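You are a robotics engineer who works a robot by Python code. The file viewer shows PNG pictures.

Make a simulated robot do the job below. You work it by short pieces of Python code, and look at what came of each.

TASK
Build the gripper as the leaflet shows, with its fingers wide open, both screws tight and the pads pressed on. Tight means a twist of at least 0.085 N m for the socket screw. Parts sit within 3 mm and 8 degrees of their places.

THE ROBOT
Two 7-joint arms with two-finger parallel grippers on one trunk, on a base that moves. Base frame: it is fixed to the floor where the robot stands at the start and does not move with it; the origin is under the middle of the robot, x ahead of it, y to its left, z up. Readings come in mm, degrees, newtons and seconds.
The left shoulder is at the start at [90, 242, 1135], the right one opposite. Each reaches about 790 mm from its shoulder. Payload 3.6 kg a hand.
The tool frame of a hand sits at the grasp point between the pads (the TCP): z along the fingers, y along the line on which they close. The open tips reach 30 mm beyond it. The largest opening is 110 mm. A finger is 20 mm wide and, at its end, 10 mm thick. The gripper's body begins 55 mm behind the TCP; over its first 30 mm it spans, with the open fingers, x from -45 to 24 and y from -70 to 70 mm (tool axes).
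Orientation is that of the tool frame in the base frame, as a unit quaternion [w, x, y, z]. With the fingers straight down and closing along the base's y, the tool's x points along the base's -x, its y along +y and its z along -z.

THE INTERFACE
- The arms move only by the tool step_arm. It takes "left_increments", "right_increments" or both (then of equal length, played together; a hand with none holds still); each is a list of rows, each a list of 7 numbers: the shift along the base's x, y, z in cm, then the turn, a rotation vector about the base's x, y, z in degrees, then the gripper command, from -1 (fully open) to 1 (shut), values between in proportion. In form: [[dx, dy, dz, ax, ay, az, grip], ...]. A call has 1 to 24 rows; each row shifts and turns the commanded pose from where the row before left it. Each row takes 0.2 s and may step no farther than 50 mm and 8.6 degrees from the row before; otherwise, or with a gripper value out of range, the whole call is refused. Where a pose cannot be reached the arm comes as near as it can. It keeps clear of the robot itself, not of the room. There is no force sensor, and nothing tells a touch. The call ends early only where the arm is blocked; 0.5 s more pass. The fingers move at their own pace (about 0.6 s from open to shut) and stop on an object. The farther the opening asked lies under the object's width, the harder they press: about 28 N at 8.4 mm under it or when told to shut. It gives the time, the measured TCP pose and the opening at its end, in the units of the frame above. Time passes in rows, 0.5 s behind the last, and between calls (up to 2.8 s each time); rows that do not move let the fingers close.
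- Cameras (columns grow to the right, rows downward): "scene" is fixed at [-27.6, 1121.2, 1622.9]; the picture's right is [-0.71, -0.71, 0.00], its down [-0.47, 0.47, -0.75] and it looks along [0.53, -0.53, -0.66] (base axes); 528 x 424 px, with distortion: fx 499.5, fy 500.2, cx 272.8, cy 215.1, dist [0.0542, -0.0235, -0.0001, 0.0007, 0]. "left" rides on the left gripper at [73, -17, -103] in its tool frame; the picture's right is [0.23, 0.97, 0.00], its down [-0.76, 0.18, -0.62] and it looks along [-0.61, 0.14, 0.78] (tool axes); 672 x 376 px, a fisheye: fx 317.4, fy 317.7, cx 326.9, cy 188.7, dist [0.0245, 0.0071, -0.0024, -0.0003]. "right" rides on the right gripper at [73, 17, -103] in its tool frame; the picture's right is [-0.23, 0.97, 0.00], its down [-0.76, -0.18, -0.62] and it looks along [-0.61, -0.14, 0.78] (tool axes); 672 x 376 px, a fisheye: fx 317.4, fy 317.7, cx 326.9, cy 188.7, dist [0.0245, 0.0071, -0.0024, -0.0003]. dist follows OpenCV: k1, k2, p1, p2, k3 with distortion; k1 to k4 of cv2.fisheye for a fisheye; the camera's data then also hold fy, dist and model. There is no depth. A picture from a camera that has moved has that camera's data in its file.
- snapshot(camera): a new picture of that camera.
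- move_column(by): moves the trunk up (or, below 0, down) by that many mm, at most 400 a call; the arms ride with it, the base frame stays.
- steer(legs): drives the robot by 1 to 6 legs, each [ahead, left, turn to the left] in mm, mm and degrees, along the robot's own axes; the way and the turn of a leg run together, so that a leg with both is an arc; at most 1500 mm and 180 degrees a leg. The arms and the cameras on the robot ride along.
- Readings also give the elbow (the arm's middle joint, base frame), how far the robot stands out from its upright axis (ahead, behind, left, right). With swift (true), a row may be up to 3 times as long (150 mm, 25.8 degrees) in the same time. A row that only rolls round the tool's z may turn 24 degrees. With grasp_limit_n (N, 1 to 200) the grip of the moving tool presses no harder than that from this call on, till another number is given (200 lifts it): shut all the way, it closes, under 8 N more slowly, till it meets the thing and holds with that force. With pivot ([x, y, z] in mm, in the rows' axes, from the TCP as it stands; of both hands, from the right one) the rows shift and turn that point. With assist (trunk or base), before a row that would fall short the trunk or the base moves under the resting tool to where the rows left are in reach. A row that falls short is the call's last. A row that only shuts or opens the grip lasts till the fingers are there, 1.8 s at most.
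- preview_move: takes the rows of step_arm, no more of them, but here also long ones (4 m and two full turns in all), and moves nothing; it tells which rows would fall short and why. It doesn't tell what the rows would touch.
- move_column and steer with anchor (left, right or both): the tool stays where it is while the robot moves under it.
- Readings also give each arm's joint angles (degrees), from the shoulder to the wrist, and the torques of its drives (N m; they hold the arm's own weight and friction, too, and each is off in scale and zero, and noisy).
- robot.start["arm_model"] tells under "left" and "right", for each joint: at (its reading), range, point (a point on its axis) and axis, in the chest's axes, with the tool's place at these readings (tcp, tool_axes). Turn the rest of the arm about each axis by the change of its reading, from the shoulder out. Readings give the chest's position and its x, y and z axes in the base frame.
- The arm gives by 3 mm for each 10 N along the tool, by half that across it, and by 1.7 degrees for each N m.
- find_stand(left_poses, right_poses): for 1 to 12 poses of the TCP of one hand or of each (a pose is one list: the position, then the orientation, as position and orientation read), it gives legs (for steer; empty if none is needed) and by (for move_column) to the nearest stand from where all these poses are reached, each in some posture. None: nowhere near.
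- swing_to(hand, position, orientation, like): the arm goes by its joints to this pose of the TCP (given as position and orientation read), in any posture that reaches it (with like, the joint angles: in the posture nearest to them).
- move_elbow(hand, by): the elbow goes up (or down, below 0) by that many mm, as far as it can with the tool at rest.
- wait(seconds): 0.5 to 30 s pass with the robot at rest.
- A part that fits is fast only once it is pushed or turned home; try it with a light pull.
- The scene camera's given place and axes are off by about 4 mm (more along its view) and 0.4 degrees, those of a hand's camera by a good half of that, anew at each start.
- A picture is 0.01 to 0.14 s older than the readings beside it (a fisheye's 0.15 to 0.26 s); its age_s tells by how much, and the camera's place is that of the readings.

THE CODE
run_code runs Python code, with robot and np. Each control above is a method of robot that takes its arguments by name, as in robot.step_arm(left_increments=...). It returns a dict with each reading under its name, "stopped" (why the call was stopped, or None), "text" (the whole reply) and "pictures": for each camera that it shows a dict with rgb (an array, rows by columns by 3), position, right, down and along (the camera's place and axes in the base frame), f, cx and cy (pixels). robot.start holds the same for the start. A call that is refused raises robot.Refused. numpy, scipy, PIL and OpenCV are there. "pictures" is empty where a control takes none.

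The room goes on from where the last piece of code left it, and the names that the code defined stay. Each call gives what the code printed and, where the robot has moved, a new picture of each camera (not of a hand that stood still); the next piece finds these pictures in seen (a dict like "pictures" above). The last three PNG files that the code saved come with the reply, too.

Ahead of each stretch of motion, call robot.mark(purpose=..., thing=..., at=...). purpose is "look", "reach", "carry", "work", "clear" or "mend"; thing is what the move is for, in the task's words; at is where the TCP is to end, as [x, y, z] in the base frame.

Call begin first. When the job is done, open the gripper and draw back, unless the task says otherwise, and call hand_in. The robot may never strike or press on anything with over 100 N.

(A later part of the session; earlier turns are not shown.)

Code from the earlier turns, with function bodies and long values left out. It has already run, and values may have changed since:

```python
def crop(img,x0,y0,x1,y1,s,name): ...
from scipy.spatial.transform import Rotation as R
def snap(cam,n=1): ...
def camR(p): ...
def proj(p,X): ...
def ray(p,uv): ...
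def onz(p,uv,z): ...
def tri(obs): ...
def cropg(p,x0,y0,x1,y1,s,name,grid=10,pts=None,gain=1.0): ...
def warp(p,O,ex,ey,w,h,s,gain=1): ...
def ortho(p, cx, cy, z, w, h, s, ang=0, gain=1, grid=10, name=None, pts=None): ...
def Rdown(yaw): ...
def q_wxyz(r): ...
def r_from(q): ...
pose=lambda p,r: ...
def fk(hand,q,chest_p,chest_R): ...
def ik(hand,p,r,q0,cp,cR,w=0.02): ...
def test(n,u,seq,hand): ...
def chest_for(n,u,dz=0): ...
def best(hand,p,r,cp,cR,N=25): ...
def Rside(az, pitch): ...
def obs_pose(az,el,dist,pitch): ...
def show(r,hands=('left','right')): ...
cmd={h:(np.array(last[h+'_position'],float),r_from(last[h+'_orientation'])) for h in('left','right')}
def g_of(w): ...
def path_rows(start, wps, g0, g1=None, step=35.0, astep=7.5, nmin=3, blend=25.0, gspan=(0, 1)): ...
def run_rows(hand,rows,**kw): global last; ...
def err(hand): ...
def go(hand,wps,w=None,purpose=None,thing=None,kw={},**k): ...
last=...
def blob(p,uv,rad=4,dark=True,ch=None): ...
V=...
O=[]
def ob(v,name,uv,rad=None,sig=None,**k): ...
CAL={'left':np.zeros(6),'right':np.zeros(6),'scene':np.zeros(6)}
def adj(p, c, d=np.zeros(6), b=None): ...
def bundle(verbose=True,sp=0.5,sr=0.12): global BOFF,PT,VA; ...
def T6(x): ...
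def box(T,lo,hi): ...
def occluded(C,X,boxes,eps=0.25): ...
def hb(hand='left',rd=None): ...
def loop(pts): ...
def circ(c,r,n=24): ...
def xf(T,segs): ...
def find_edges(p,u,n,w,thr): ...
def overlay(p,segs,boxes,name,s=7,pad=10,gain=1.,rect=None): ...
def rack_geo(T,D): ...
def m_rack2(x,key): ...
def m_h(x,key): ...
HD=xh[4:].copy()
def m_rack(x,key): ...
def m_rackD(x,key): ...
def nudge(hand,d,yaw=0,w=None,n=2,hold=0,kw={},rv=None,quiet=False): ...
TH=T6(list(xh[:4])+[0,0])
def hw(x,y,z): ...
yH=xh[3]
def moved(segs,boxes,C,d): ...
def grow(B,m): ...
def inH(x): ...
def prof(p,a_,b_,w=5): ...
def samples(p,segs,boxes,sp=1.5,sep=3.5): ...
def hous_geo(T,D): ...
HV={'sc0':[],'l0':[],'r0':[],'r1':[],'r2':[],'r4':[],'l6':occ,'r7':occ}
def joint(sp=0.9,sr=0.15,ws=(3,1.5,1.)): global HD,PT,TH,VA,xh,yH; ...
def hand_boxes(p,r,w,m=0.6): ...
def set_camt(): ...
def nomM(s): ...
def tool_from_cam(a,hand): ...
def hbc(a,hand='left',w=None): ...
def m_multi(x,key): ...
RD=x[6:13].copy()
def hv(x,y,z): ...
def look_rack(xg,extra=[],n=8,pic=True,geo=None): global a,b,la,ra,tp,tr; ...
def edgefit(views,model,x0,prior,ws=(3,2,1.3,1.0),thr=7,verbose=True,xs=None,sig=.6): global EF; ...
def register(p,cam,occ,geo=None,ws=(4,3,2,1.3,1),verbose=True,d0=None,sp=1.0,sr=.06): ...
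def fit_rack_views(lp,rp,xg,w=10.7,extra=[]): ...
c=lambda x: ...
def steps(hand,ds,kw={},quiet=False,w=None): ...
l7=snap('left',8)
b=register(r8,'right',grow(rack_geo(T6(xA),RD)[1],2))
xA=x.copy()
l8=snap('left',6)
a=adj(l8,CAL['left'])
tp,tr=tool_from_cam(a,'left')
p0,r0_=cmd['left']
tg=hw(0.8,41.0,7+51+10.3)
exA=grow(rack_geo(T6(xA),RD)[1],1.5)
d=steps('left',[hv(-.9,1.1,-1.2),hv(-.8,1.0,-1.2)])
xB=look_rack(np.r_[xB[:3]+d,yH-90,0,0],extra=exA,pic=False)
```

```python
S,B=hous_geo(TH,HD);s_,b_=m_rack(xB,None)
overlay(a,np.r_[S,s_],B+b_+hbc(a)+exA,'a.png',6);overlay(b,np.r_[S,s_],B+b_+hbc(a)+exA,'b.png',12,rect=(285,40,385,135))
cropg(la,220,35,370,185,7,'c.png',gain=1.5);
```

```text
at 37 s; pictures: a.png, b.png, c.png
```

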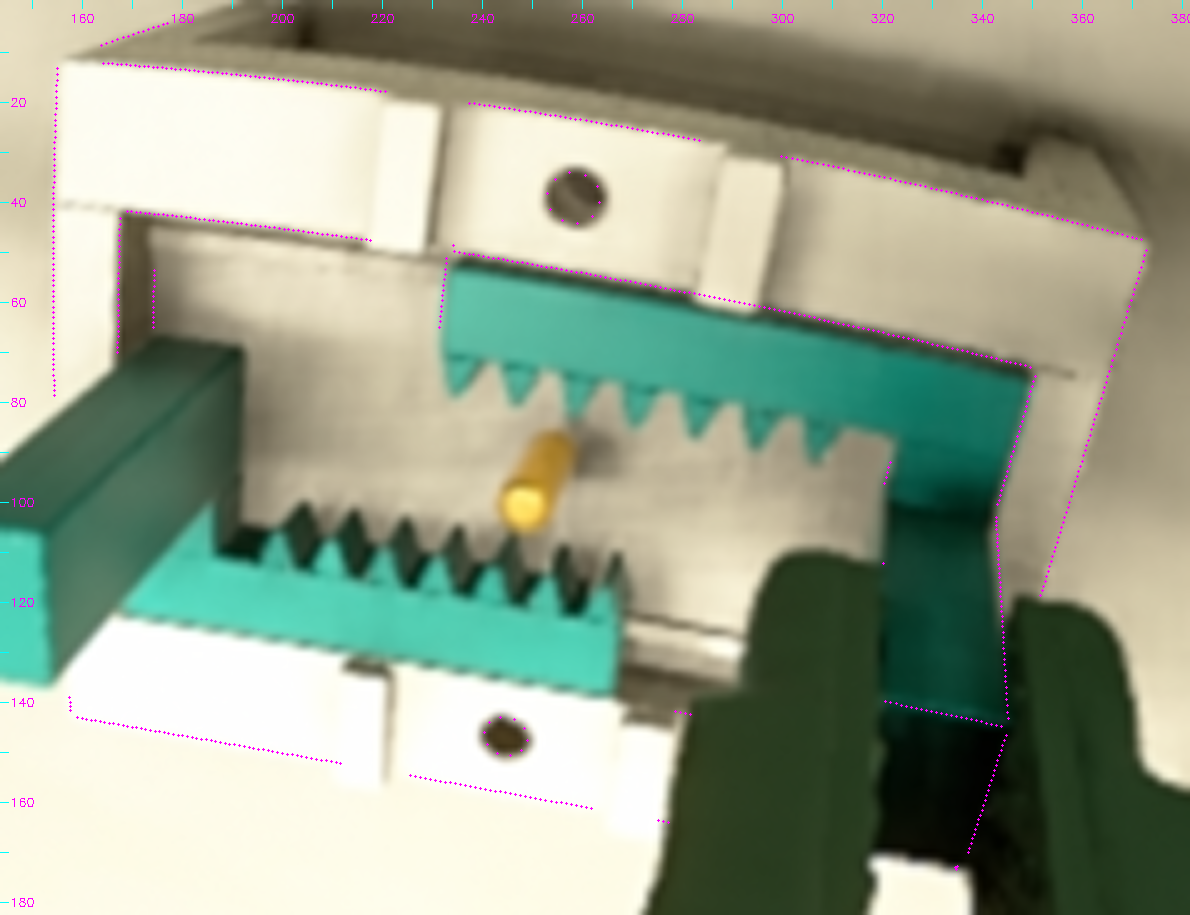

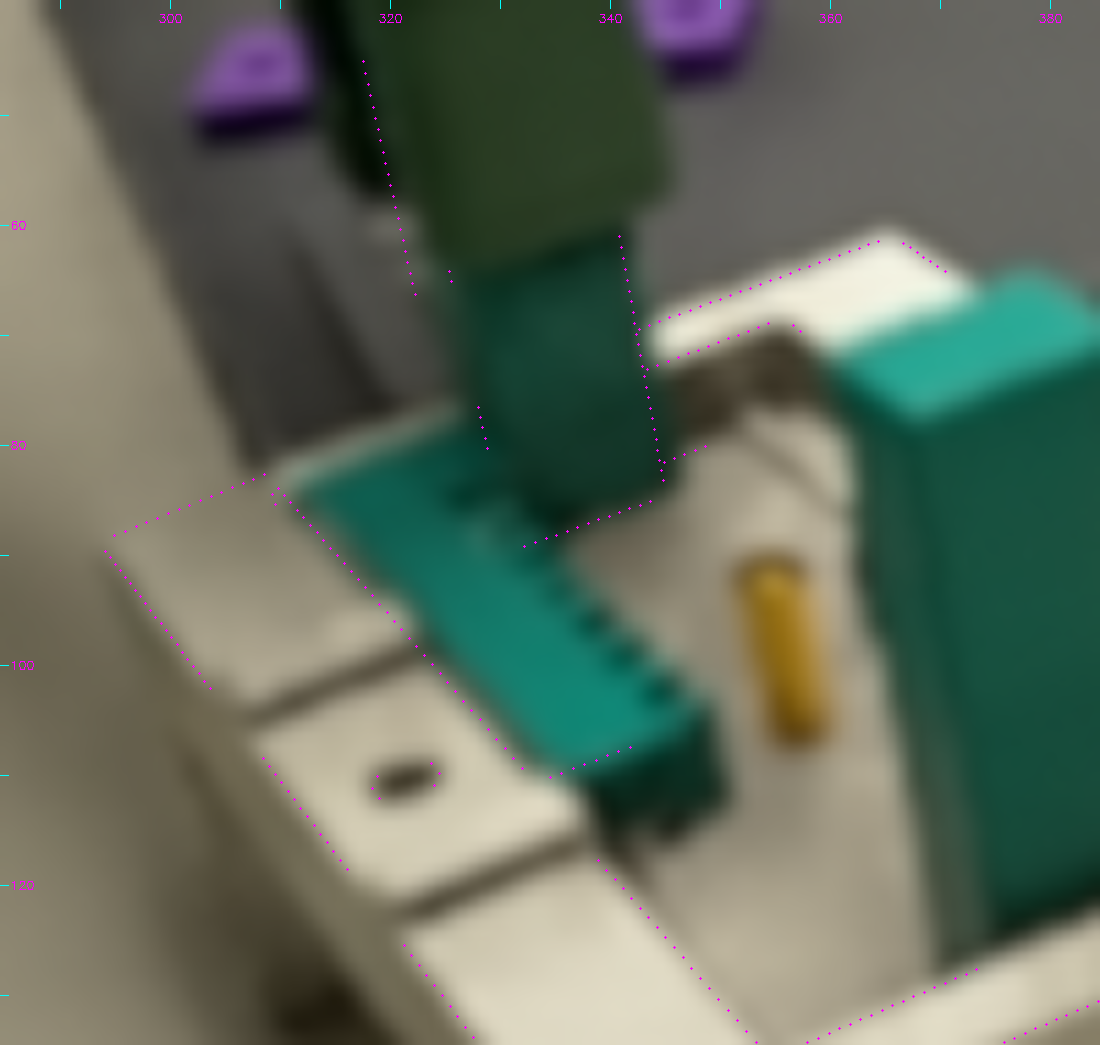

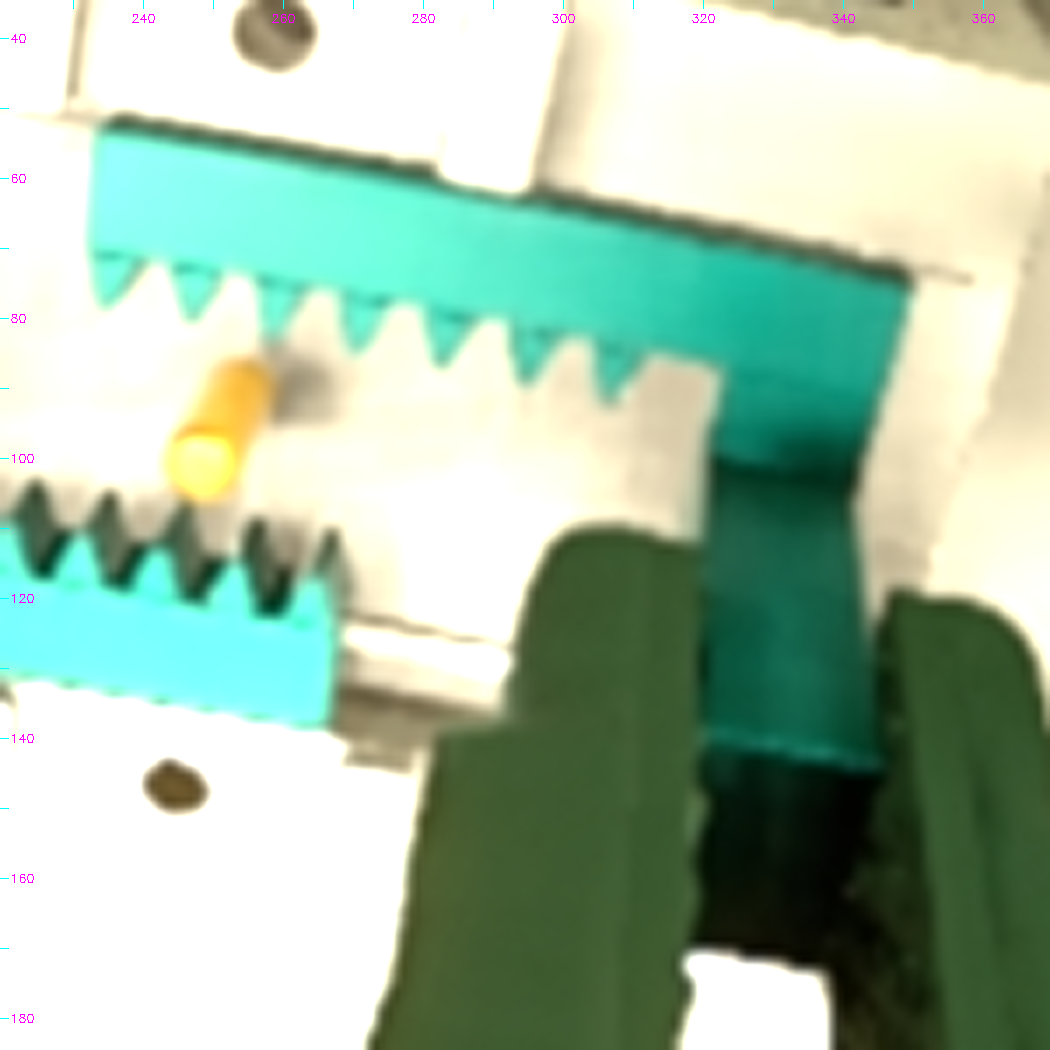

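```python
def held(off):
    return (tp+tr.apply(off)-TH[0])@TH[1]
print(held([-.7,.1,10.2]))
d=steps('left',[hv(-.6,0,-.9),hv(-.1,0,-1.0),hv(0,0,-1.5)])
xB=look_rack(np.r_[xB[:3]+d+[0,0,.3],yH-90,0,0],extra=exA);print(held([-.7,.1,10.2]))
```

```text
[ 0.73 42.64 44.2 ]
t 37.8 stopped None
left [435.8, 531.8, 962.7] yaw 25.18 z [-0.0013, 0.0059, -1.0] open 10.8
   q [108.0, 10.1, -94.9, 89.6, 129.6, -104.7, 116.8] tau [12.99, 0.18, 6.87, 0.28, -0.04, 0.15, -0.01]
   err [ 0.77 -1.25  1.19] [ 0.34  0.07 -0.  ]
reg left [ 0.75  2.45  0.82 -0.01  0.02  0.05] [353] 0.25
reg right [-0.45  0.65  0.2  -0.08 -0.03  0.  ] [301] 0.13
rack in H [ -0.17  42.07  41.87 -90.08   0.36  -0.36] bottom -9.136671692137547 in tool [-0.53 -0.13  9.99] tcp-cmd (H) [0.5  0.26 1.87]
[-0.   42.3  41.67]
at 38 s; pictures: scene, a.png, b.png
```

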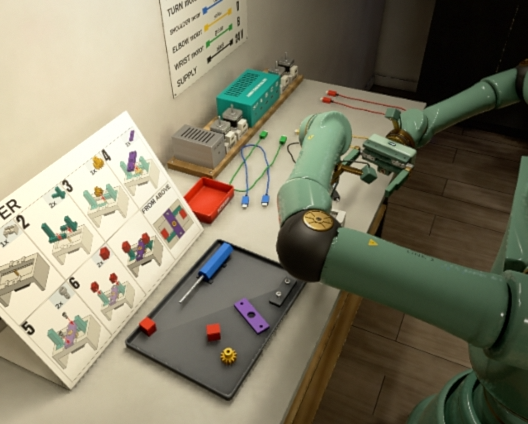

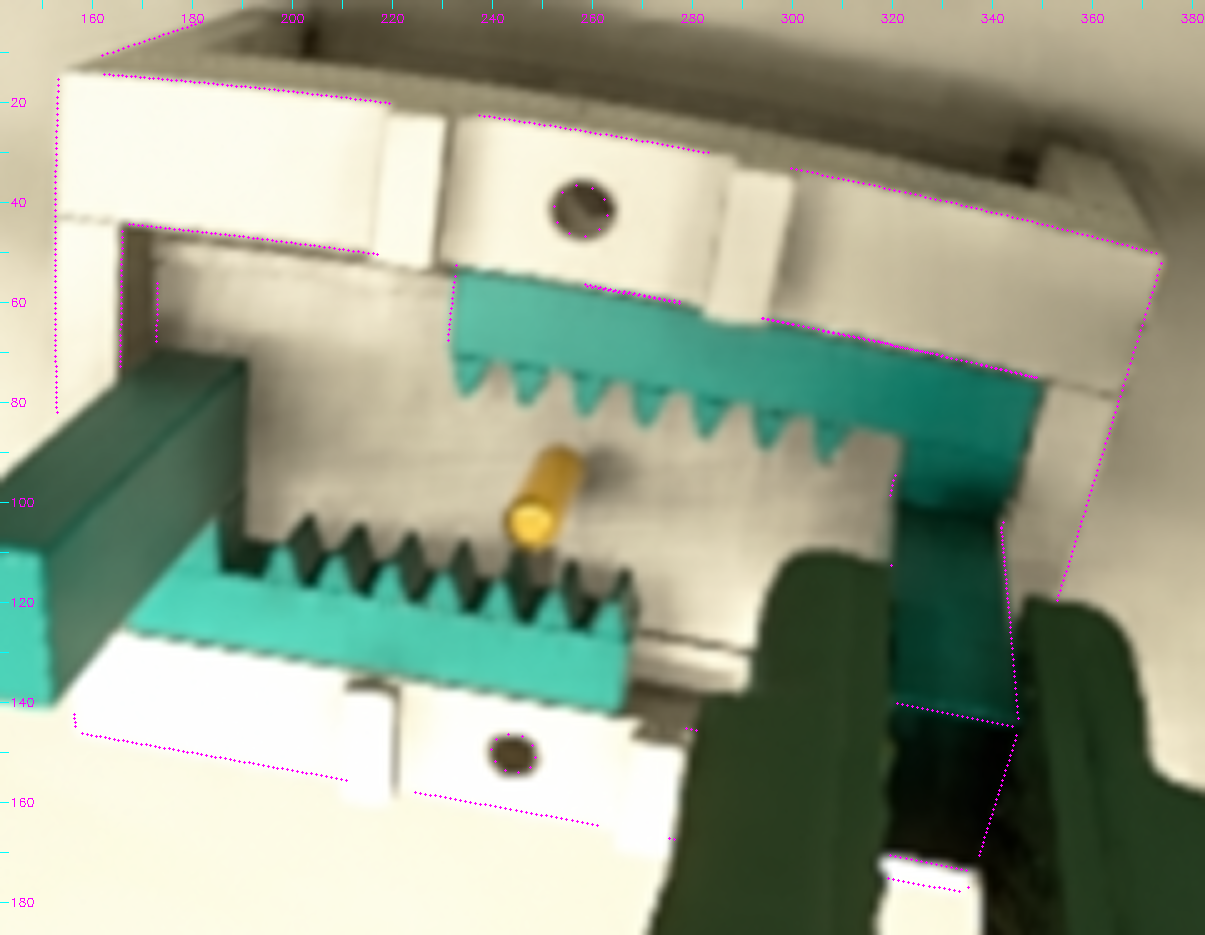

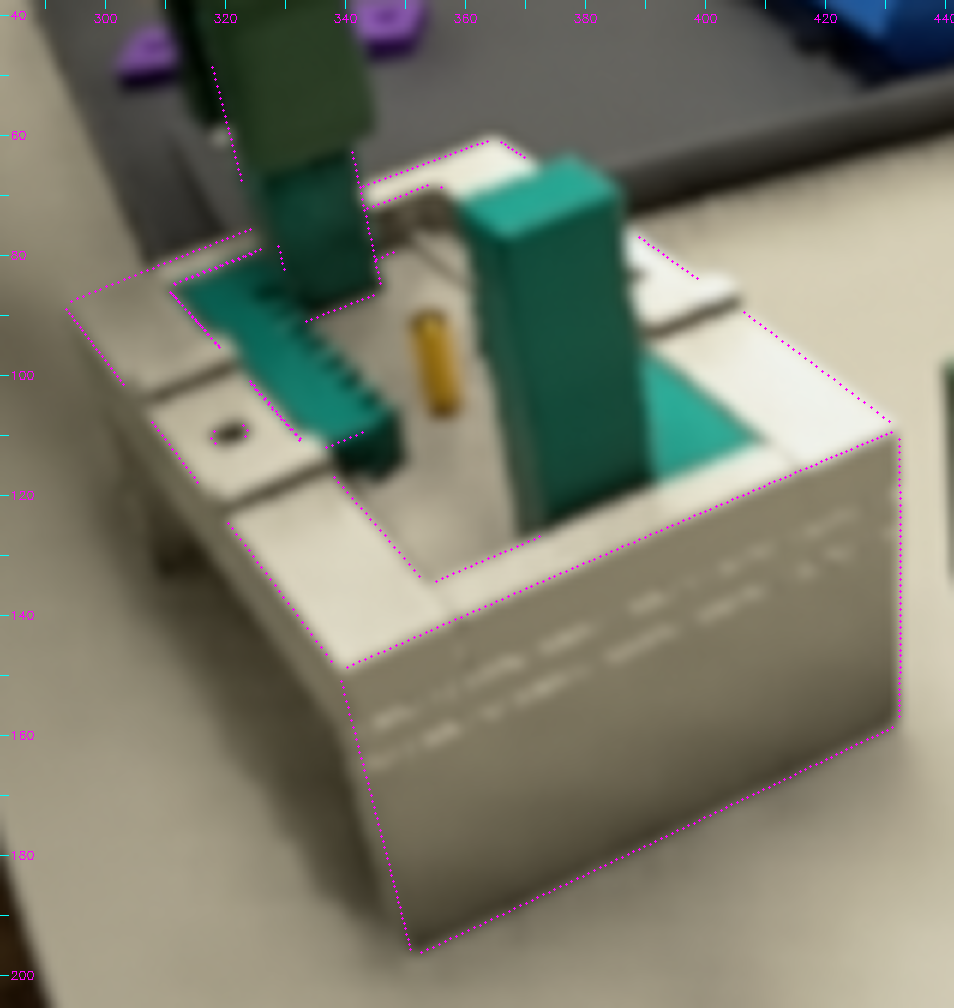

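```python
aH=a
ortho(a,*TH[0][:2],TH[0][2]-0.4,70,56,18,ang=yH,grid=2,name='a.png',pts=[hw(0,0,0),hw(12,0,0),hw(-12,0,0)])
GD=np.array([7,3,11,20,14,9.5,0.6,1.7])
def gear_geo(T,D,cam=None):
    rh,rb,hh,H,rt,rr,wt,wr=D
    S=circ((0,0,0),rh,24)+circ((0,0,0),rb,12);B=[]
    for k in range(12):
        Q=R.from_euler('z',30*k,degrees=True).as_matrix()
        for s in(1,-1):
            S.append((Q@[rr+.8,s*(wr-(wr-wt)*.8/(rt-rr)),-hh],Q@[(rr+rt)/2+.4,s*(wr-(wr-wt)*.59),-hh]));S.append((Q@[(rr+rt)/2+.4,s*(wr-(wr-wt)*.59),-hh],Q@[rt,s*wt,-hh]))
        S.append((Q@[rt,-wt,-hh],Q@[rt,wt,-hh]))
        if k<6:
            B.append(box((T[0],T[1]@Q),(-rh*.97,-rh*.3,-hh),(rh*.97,rh*.3,0)))
            B.append(box((T[0],T[1]@Q),(-rt,-1,-H),(rt,1,-hh)));B.append(box((T[0],T[1]@Q),(-rr,-2.5,-H),(rr,2.5,-hh)))
    if cam is not None:
        c=(cam-T[0])@T[1];t=np.arctan2(c[1],c[0]);al=np.arccos(rh/np.hypot(*c[:2]))
        for s in(1,-1):
            q=np.array([np.cos(t+s*al),np.sin(t+s*al),0])*rh;S.append((q,q+[0,0,-hh]))
    return xf(T,S),B
a7,a8=adj(l7,CAL['left']),adj(l8,CAL['left'])
def m_gear(x,key): return gear_geo(T6(x),x[6:] if len(x)>6 else GD,key)
for aa,w_ in((a7,33.9),(a8,24.1)):
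    c=onz(aa,blob(aa,proj(aa,PT['gear'])[0],5),PT['gear'][2])
    xg=edgefit([(aa,hbc(aa,w=w_),aa['position'])],m_gear,[*c,25.18+4,0,0,*GD],[2,2,0,10,0,0,.5,.5,2,0,1,0,.3,.5],ws=(2,2,1.5,1.3,1))
s_,b_=m_gear(xg,aa['position']);overlay(aa,s_,b_,'b.png',16)
```

```text
n [79] mad px 0.12 
 x [373.22 829.99 884.05  29.75   0.     0.     6.98   3.07  11.02  20.    13.86   9.5    0.84   1.93] 
 sd [0.1  0.11 0.   0.5  0.   0.   0.1  0.14 0.25 0.   0.16 0.   0.17 0.23]
n [76] mad px 0.13 
 x [372.99 830.1  884.05  29.74   0.     0.     6.94   3.12  10.96  20.    14.     9.5    0.85   1.93] 
 sd [0.1  0.12 0.   0.45 0.   0.   0.1  0.13 0.21 0.   0.14 0.   0.17 0.21]
at 38 s; pictures: a.png, b.png
```

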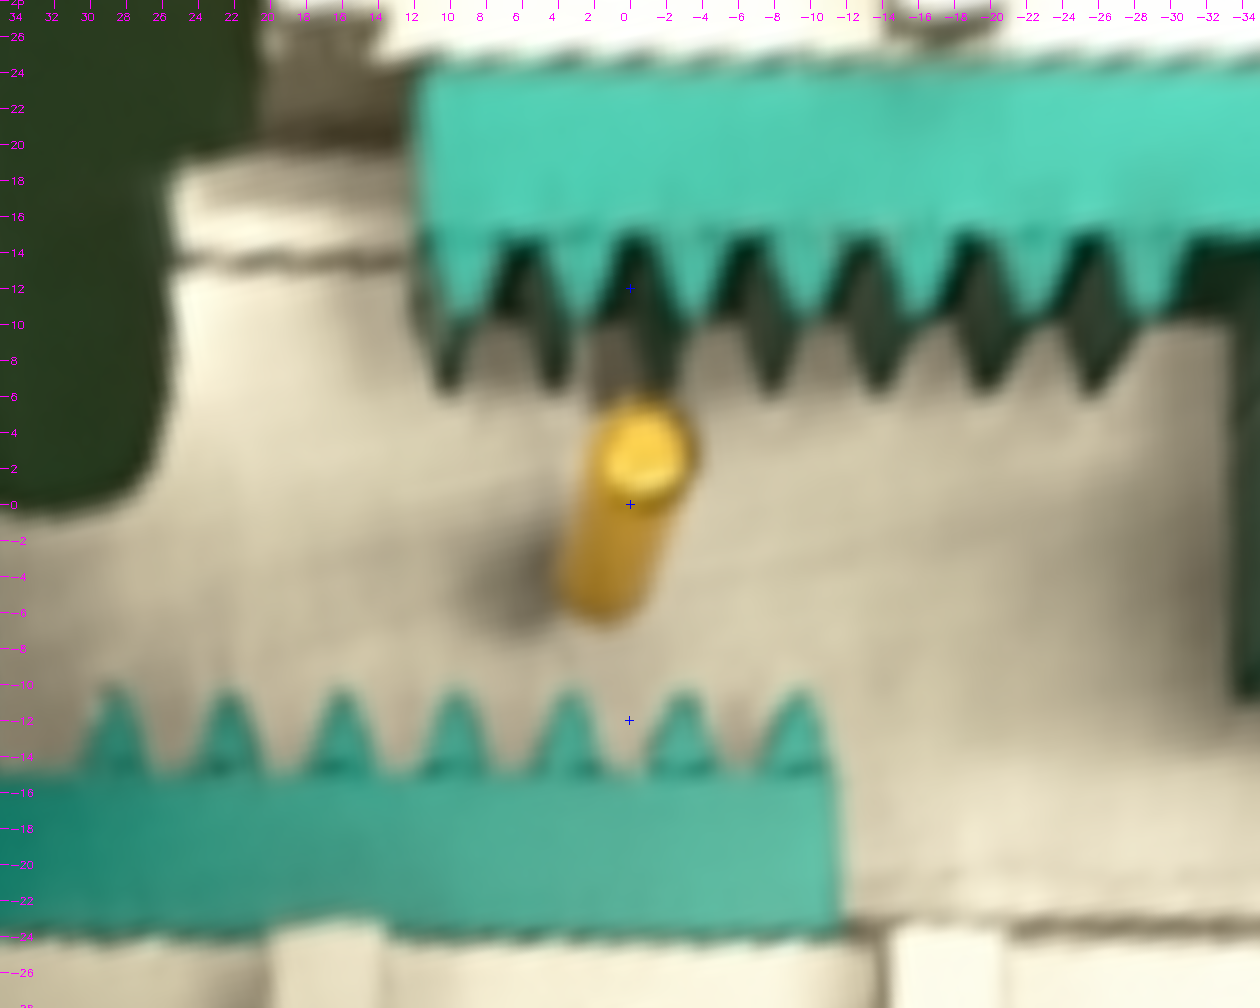

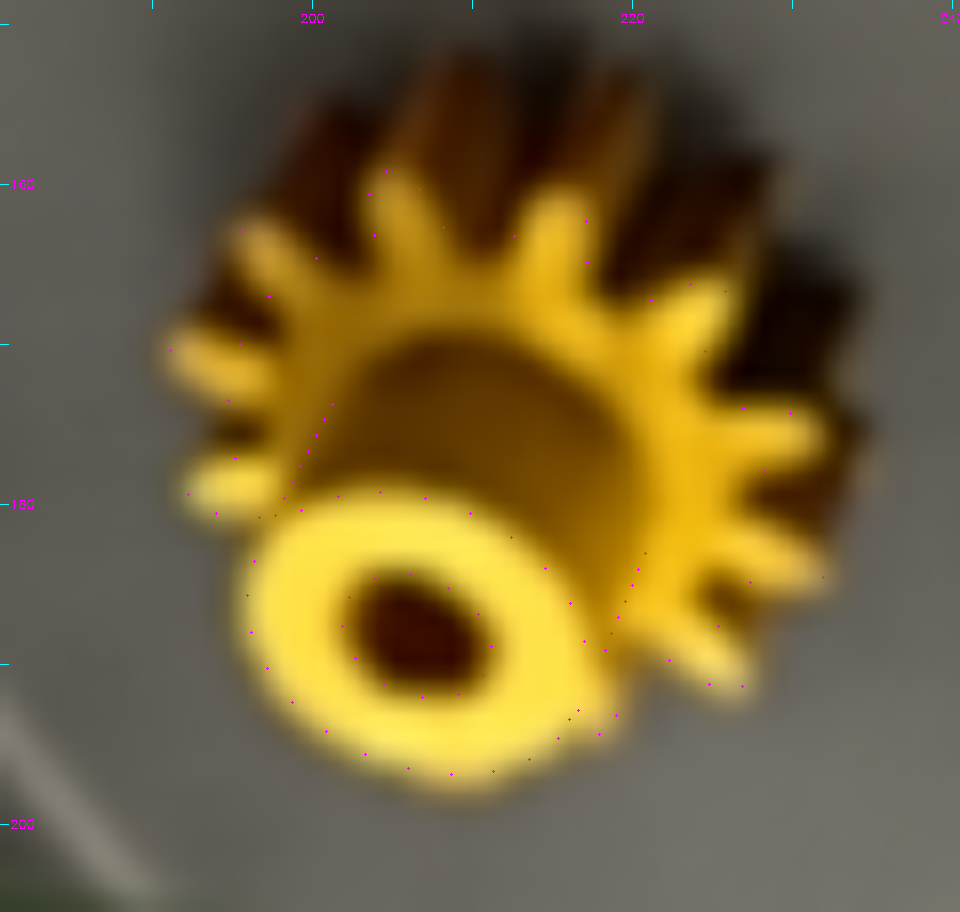

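```python
GD=xg[6:].copy()
robot.mark(purpose='clear',thing='second finger rack',at=[float(v) for v in cmd['left'][0]+[0,0,35]])
run_rows('left',[[0,0,0,0,0,0,g_of(28)]])
p0,r0_=cmd['left']
tg=np.array([373.0,829.8,932.])
go('left',[(p0+[0,0,45],r0_),(np.array([385,780,990.]),Rdown(30)),(tg,Rdown(30.8))],w=34,purpose='reach',thing='pinion',step=35,blend=22)
l9=snap('left',8);r9=snap('right',8)
a=adj(l9,CAL['left']);c=onz(a,blob(a,proj(a,[373,829.8,884])[0],6),884.05)
xg=edgefit([(a,hbc(a),a['position'])],m_gear,[*c,29.7,0,0],[2,2,0.8,5,0,0],ws=(2,2,1.5,1.3,1))
tp,tr=tool_from_cam(a,'left');print('in tool',tr.inv().apply(xg[:3]-tp))
s_,b_=m_gear(xg,a['position']);overlay(a,s_,b_+hbc(a),'a.png',12)
exB=grow(rack_geo(T6(xB),RD)[1],1.5)
b=register(r9,'right',exA+exB);S,B=hous_geo(TH,HD)
x=edgefit([(b,B+exA)],m_rack,xB,[1,1,.5,.7,.4,.4]);print(inH(x))
s_,b_=m_rack(x,None);overlay(b,np.r_[S,s_],B+b_+exA,'b.png',8);
```

```text
t 41.6 stopped None
left [372.8, 829.8, 932.2] yaw 30.74 z [-0.0035, 0.0053, -1.0] open 33.0
   q [101.5, 52.9, -92.6, 97.4, 123.4, -106.4, 88.9] tau [12.6, 0.32, 7.51, 1.03, 0.0, 0.09, 0.03]
   err [-0.2  0.   0.2] [ 0.3   0.2  -0.06]
n [85] mad px 0.25 
 x [371.06 830.75 883.48  30.06   0.     0.  ] 
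 sd [0.22 0.22 0.64 0.32 0.   0.  ]
in tool [ 0.87  0.72 46.11]
reg right [-0.7   0.91  0.26 -0.1  -0.03 -0.  ] [315] 0.13
n [114] mad px 0.26 
 x [436.27 533.12 953.13 -64.35   0.74  -0.18] 
 sd [0.17 0.56 0.29 0.32 0.27 0.28]
[ -0.05  41.44  41.62 -89.54   0.74  -0.18]
at 42 s; pictures: scene, left, a.png, b.png
```

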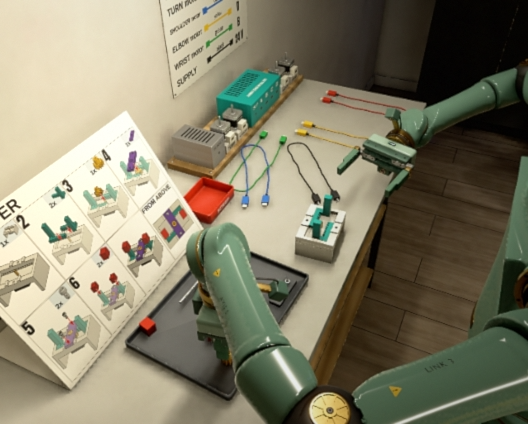

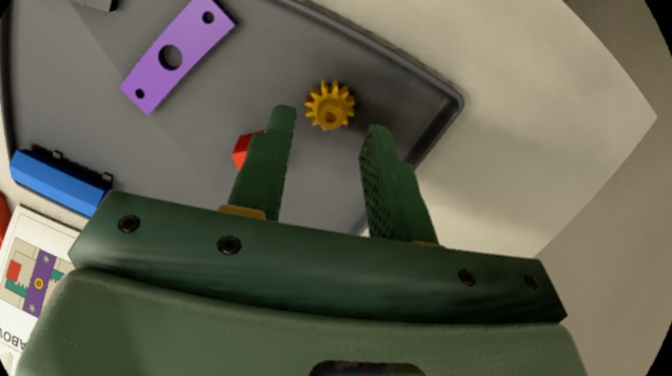

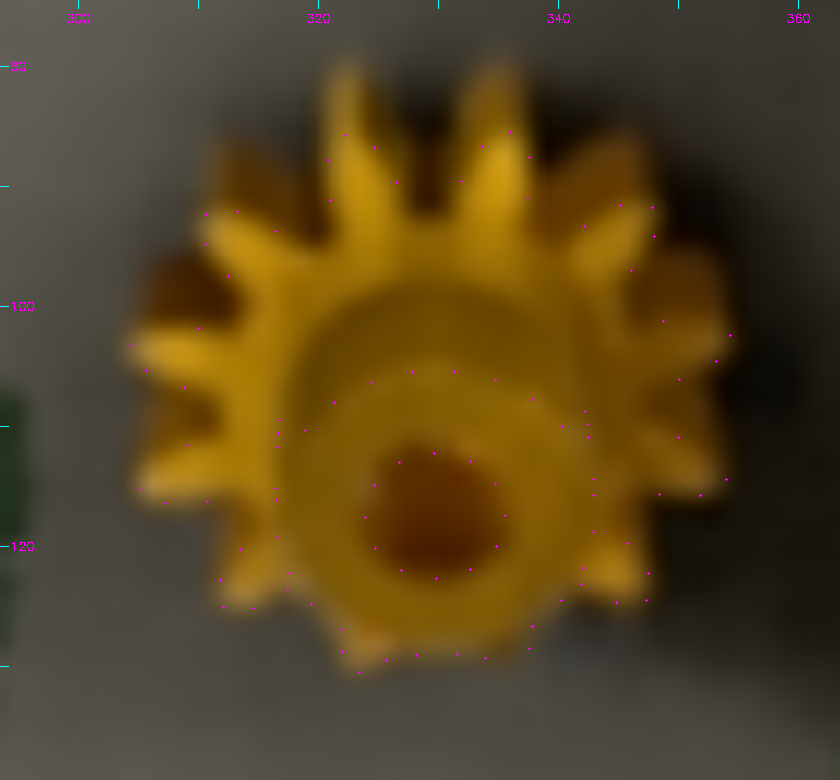

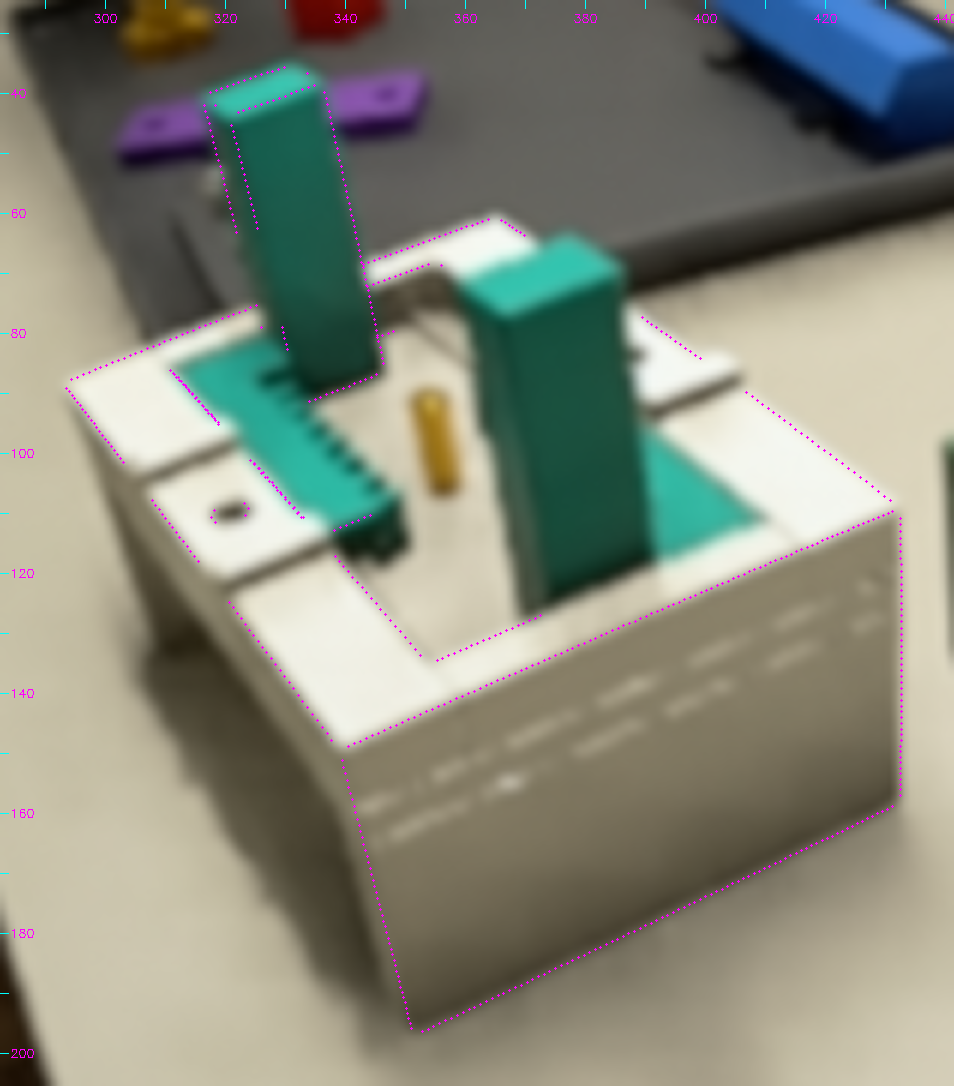

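```python
def circ_obs(v,name,X,r,w=None,occ=[],sig=.2,ws=(3,2,1.3,1)):
    a=adj(V[v][0],CAL[V[v][1]])
    x=edgefit([(a,occ)],lambda x,k:(xf((x[:3],np.eye(3)),circ((0,0,0),x[3],20)),[]),[*X,r],[3,3,0,.3],ws=ws,verbose=False)
    uv=proj(a,x[:3])[0];O.append((v,name,uv,sig));return x,uv
V['l7']=(l7,'left',1);V['l8']=(l8,'left',1);V['l9']=(l9,'left',1);V['lB']=(la,'left',1)
for v in('l7','l8','l9'):
    aa=adj(V[v][0],CAL['left']);c=onz(aa,blob(aa,proj(aa,PT['gear'])[0],6),884.05);print(circ_obs(v,'gear',c,3.1))
for v,xx in(('l7',[450.7,864.42,914.69]),('l8',[450.92,864.58,915.16])): O.append((v,'postB',proj(adj(V[v][0],CAL['left']),xx)[0],.25))
ob('l9','cov1',(208,17.5),7);ob('l9','cov2',(140,93),6)
aa=adj(la,CAL['left'])
for n in('cov1','cov2'): ob('lB',n,proj(aH,PT[n])[0],3.5)
ob('lB','pin',(247.8,104),sig=.25)
HV['lB']=grow(hbc(aH,w=10.8),1)+exA+exB
print([(o[0],o[1],o[2]) for o in O[-11:]])
joint(sp=.8,sr=.06)
a=VA['l9'];xg=edgefit([(a,hbc(a),a['position'])],m_gear,[*PT['gear'],29.7,0,0],[1,1,0.3,5,0,0],ws=(2,1.5,1.3,1))
tp,tr=tool_from_cam(a,'left');print(tp,'in tool',tr.inv().apply(xg[:3]-tp))
```

```text
(array([373.26, 829.99, 884.05,   3.01]), array([221.43, 158.41]))
(array([372.98, 830.1 , 884.05,   3.07]), array([206.52, 188.3 ]))
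(array([370.94, 830.53, 884.05,   3.13]), array([329.66, 117.58]))
[('r7', 'holeR', array([320.48, 109.65])), ('l7', 'gear', array([221.43, 158.41])), ('l8', 'gear', array([206.52, 188.3 ])), ('l9', 'gear', array([329.66, 117.58])), ('l7', 'postB', array([328.38, 119.76])), ('l8', 'postB', array([328.48, 155.97])), ('l9', 'cov1', array([207.38,  17.34])), ('l9', 'cov2', array([139.37,  93.28])), ('lB', 'cov1', array([545.13, 191.44])), ('lB', 'cov2', array([489.62, 226.66])), ('lB', 'pin', array([247.8, 104. ]))]
cost 107.79782114945183 2089
{'left': [-0.99, 2.36, 0.62, 0.02, 0.09, -0.17], 'right': [1.29, -0.46, -0.49, -0.34, 0.17, -0.04], 'scene': [-1.03, -0.19, -0.51, 0.21, 0.06, -0.26]} [ 0.14  0.41 -0.  ] sdL [0.54 0.68 1.11 0.11 0.09 0.09]
H [454.   495.39 911.73  25.19] [40.09 56.29 24.48 48.45  9.7  52.04 32.1   2.93 12.5  18.5   2.5   2.5   4.8  18.5 ] [0.51 0.67 0.87 0.1  0.11 0.15 0.08 0.15 0.18 0.22 0.1  0.1  0.23]
sc0 [ 0.03  0.03  0.01 -0.01  0.    0.  ] []
l0 [ 0.12  0.43  0.15  0.03 -0.01  0.01] [('scr2', [-0.8, 0.6])]
r0 [-0.09 -0.35 -0.22 -0.03  0.   -0.  ] []
r1 [ 0.17  1.5  -0.49  0.03  0.01  0.01] []
l1 [-0.  0. -0.  0.  0.  0.] []
r2 [ 0.14 -0.66 -0.79 -0.03  0.01  0.  ] []
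l2 [ 0.13  0.35  0.53  0.02  0.01 -0.01] []
l3 [ 0.28  0.48 -0.3  -0.   -0.01 -0.01] []
r4 [-0.2   0.12  0.66 -0.    0.   -0.01] [('pin', [-0.1, 0.9])]
l4 [-0.99 -0.02  0.42  0.    0.02  0.01] []
l5 [-0.26 -0.59 -1.05 -0.01 -0.01  0.  ] []
l6 [-0.13 -1.41 -0.32 -0.02  0.01 -0.01] [('postB', [0.1, 0.6])]
r7 [-0.17 -0.15  0.68  0.01 -0.01  0.01] []
l7 [ 0.08  0.2   0.25  0.01 -0.   -0.02] []
l8 [-0.15 -0.02 -0.64 -0.01  0.    0.02] []
l9 [ 0.46 -1.69  1.17 -0.02 -0.02  0.02] []
lB [ 0.41  2.29 -0.02  0.    0.   -0.  ] []
{'cov1': [377.1, 747.4, 871.1], 'cov2': [440.5, 737.5, 871.0], 'gear': [372.4, 829.5, 883.9], 'pad1': [425.4, 818.0, 886.1], 'postA': [523.9, 648.0, 914.7], 'postB': [450.5, 863.8, 914.4], 'scr1': [412.7, 641.3, 880.9], 'scr2': [402.2, 676.1, 880.7], 'tip': [518.4, 822.5, 880.7]}
n [83] mad px 0.24 
 x [372.35 829.46 883.93  30.18   0.     0.  ] 
 sd [0.12 0.11 0.29 0.33 0.   0.  ]
[372.74 828.61 930.76] in tool [-0.04  0.69 46.83]
at 42 s; pictures: none, as the robot has not moved
```

```python
tg=cmd['left'][0]+tr.apply([0,.5,0])+[0,0,-26.2]
go('left',[(tg,Rdown(31.2))],w=24,purpose='reach',thing='pinion',step=12)
l10=snap('left',8);a=adj(l10,CAL['left'])
c=onz(a,blob(a,proj(a,PT['gear'])[0],7),883.9)
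xg=edgefit([(a,hbc(a),a['position'])],m_gear,[*c,30,0,0],[2,2,1.,3,0,0],ws=(2,1.5,1.3,1))
tp,tr=tool_from_cam(a,'left');print(tp,'in tool',tr.inv().apply(xg[:3]-tp))
s_,b_=m_gear(xg,a['position']);overlay(a,s_,b_+hbc(a),'a.png',12,gain=1.4,pad=20);
```

```text
t 43.3 stopped None
left [374.3, 829.0, 905.1] yaw 31.32 z [-0.0019, -0.0005, -1.0] open 24.5
   q [98.0, 52.5, -92.5, 96.7, 119.6, -102.9, 87.4] tau [12.48, 0.01, 7.34, 1.21, 0.05, 0.09, 0.0]
   err [ 1.56 -1.23 -0.7 ] [-0.03  0.11  0.12]
n [84] mad px 0.39 
 x [372.55 827.89 885.12  30.12   0.     0.  ] 
 sd [0.25 0.27 0.66 0.44 0.   0.  ]
[373.29 828.83 905.45] in tool [ 1.07 -0.42 20.33]
at 43 s; pictures: scene, left, a.png
```

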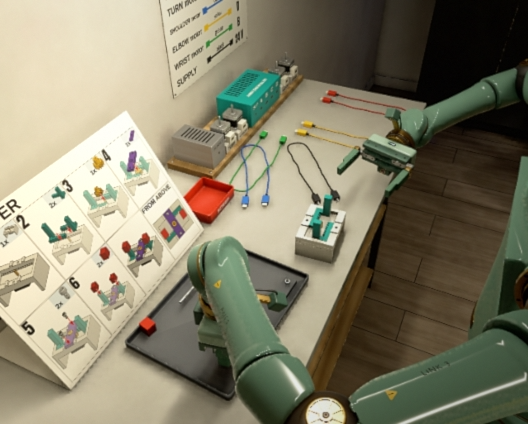

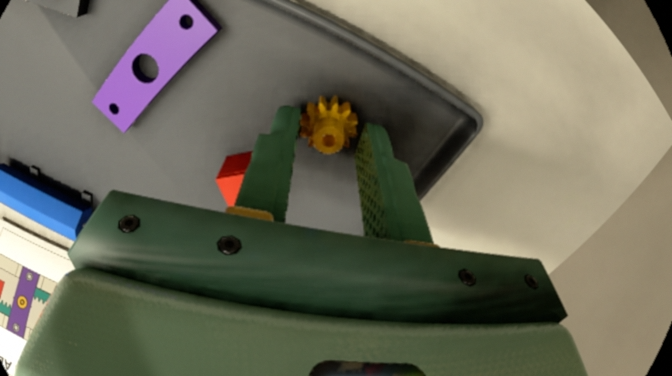

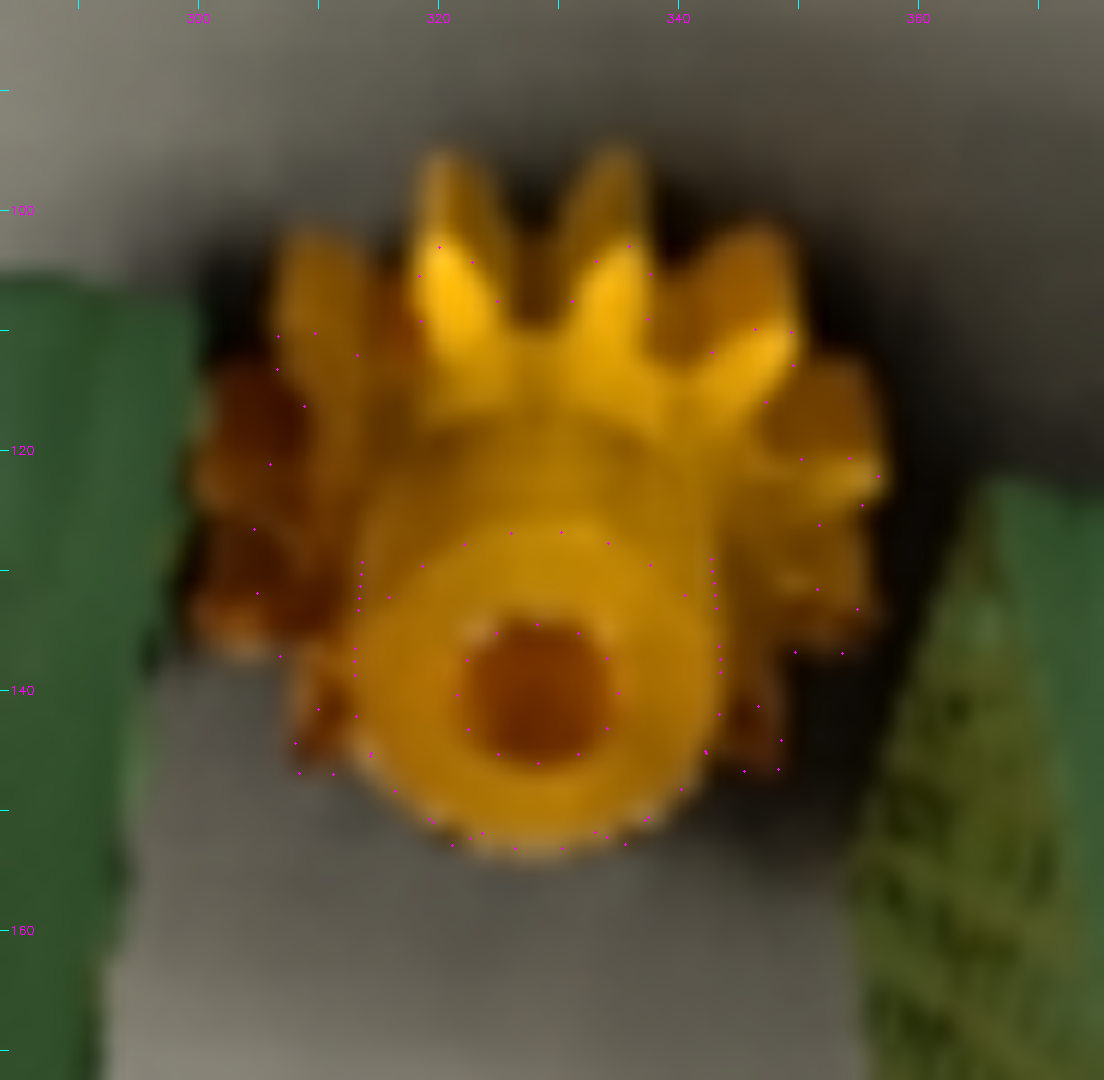

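```python
run_rows('left',[[0,0,0,0,0,0,1.]]);print(last['left_opening'])
assert 11<last['left_opening']<15.5
p0,r0_=cmd['left']
yG=yH-1.1+(31.3-30.1)
tg=hw(1,0,9+20+20.5)
go('left',[(p0+[0,0,60],r0_),(hw(0,110,108),Rdown(yG+1)),(hw(1,0,106),Rdown(yG)),(tg,Rdown(yG))],purpose='carry',thing='pinion',step=30,blend=25)
def geo_all():
    S,B=hous_geo(TH,HD);s1,b1=rack_geo(T6(xA),RD);s2,b2=rack_geo(T6(xB),RD);return S,B,b1+b2
def look_gear(xg,n=8,pic=True):
    global la,ra,a,b,tp,tr
    la=snap('left',n);ra=snap('right',n)
    occ=grow(hb(),1.5)+grow(gear_geo(T6(xg),GD)[1],2)+exA+exB
    a=register(la,'left',occ);b=register(ra,'right',occ);tp,tr=tool_from_cam(a,'left')
    S,B,RB=geo_all()
    x=edgefit([(a,hbc(a)+B+RB,a['position']),(b,hbc(a)+B+RB,b['position'])],m_gear,np.r_[tp+tr.apply(GOFF),xg[3:]],[1,1,1,2,.3,.3],ws=(2,1.5,1.3,1),verbose=False)
    print('gear in H',inH(x),EF,'bottom',inH(x)[2]-GD[3],'in tool',tr.inv().apply(x[:3]-tp),'tcp-cmd (H)',(tp-cmd['left'][0])@TH[1])
    if pic:
        for p_,nm in((a,'a.png'),(b,'b.png')):
            s_,b_=m_gear(x,p_['position']);overlay(p_,np.r_[S,s_],B+b_+hbc(a)+RB,nm,8)
    return x
GOFF=np.array([1.,0,20.5])
xg=look_gear(np.r_[np.array(last['left_position'])-[0,0,20.5],yH-1.1,0,0])
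```

```text
13.0
t 47.9 stopped None
left [456.0, 495.1, 962.6] yaw 25.41 z [-0.0011, -0.0043, -1.0] open 13.0
   q [107.1, 2.5, -95.2, 80.5, 129.5, -103.9, 115.3] tau [14.12, 1.05, 7.05, 0.32, 0.04, 0.14, 0.01]
   err [ 1.09 -0.71  1.37] [-0.25  0.06  0.11]
reg left [-0.13  2.36  3.91  0.02 -0.    0.04] [332] 0.13
reg right [-0.73  0.34  0.52 -0.05 -0.03  0.  ] [284] 0.13
gear in H [ 0.75  0.13 33.34  0.71 -0.04 -0.03] {'sd': array([0.17, 0.2 , 0.46, 0.78, 0.3 , 0.29]), 'n': [28, 12], 'mad': 0.4338575014280276} bottom 13.335817426827134 in tool [ 1.6  -0.07 19.04] tcp-cmd (H) [1.41 0.28 2.87]
at 48 s; pictures: scene, left, a.png, b.png
```

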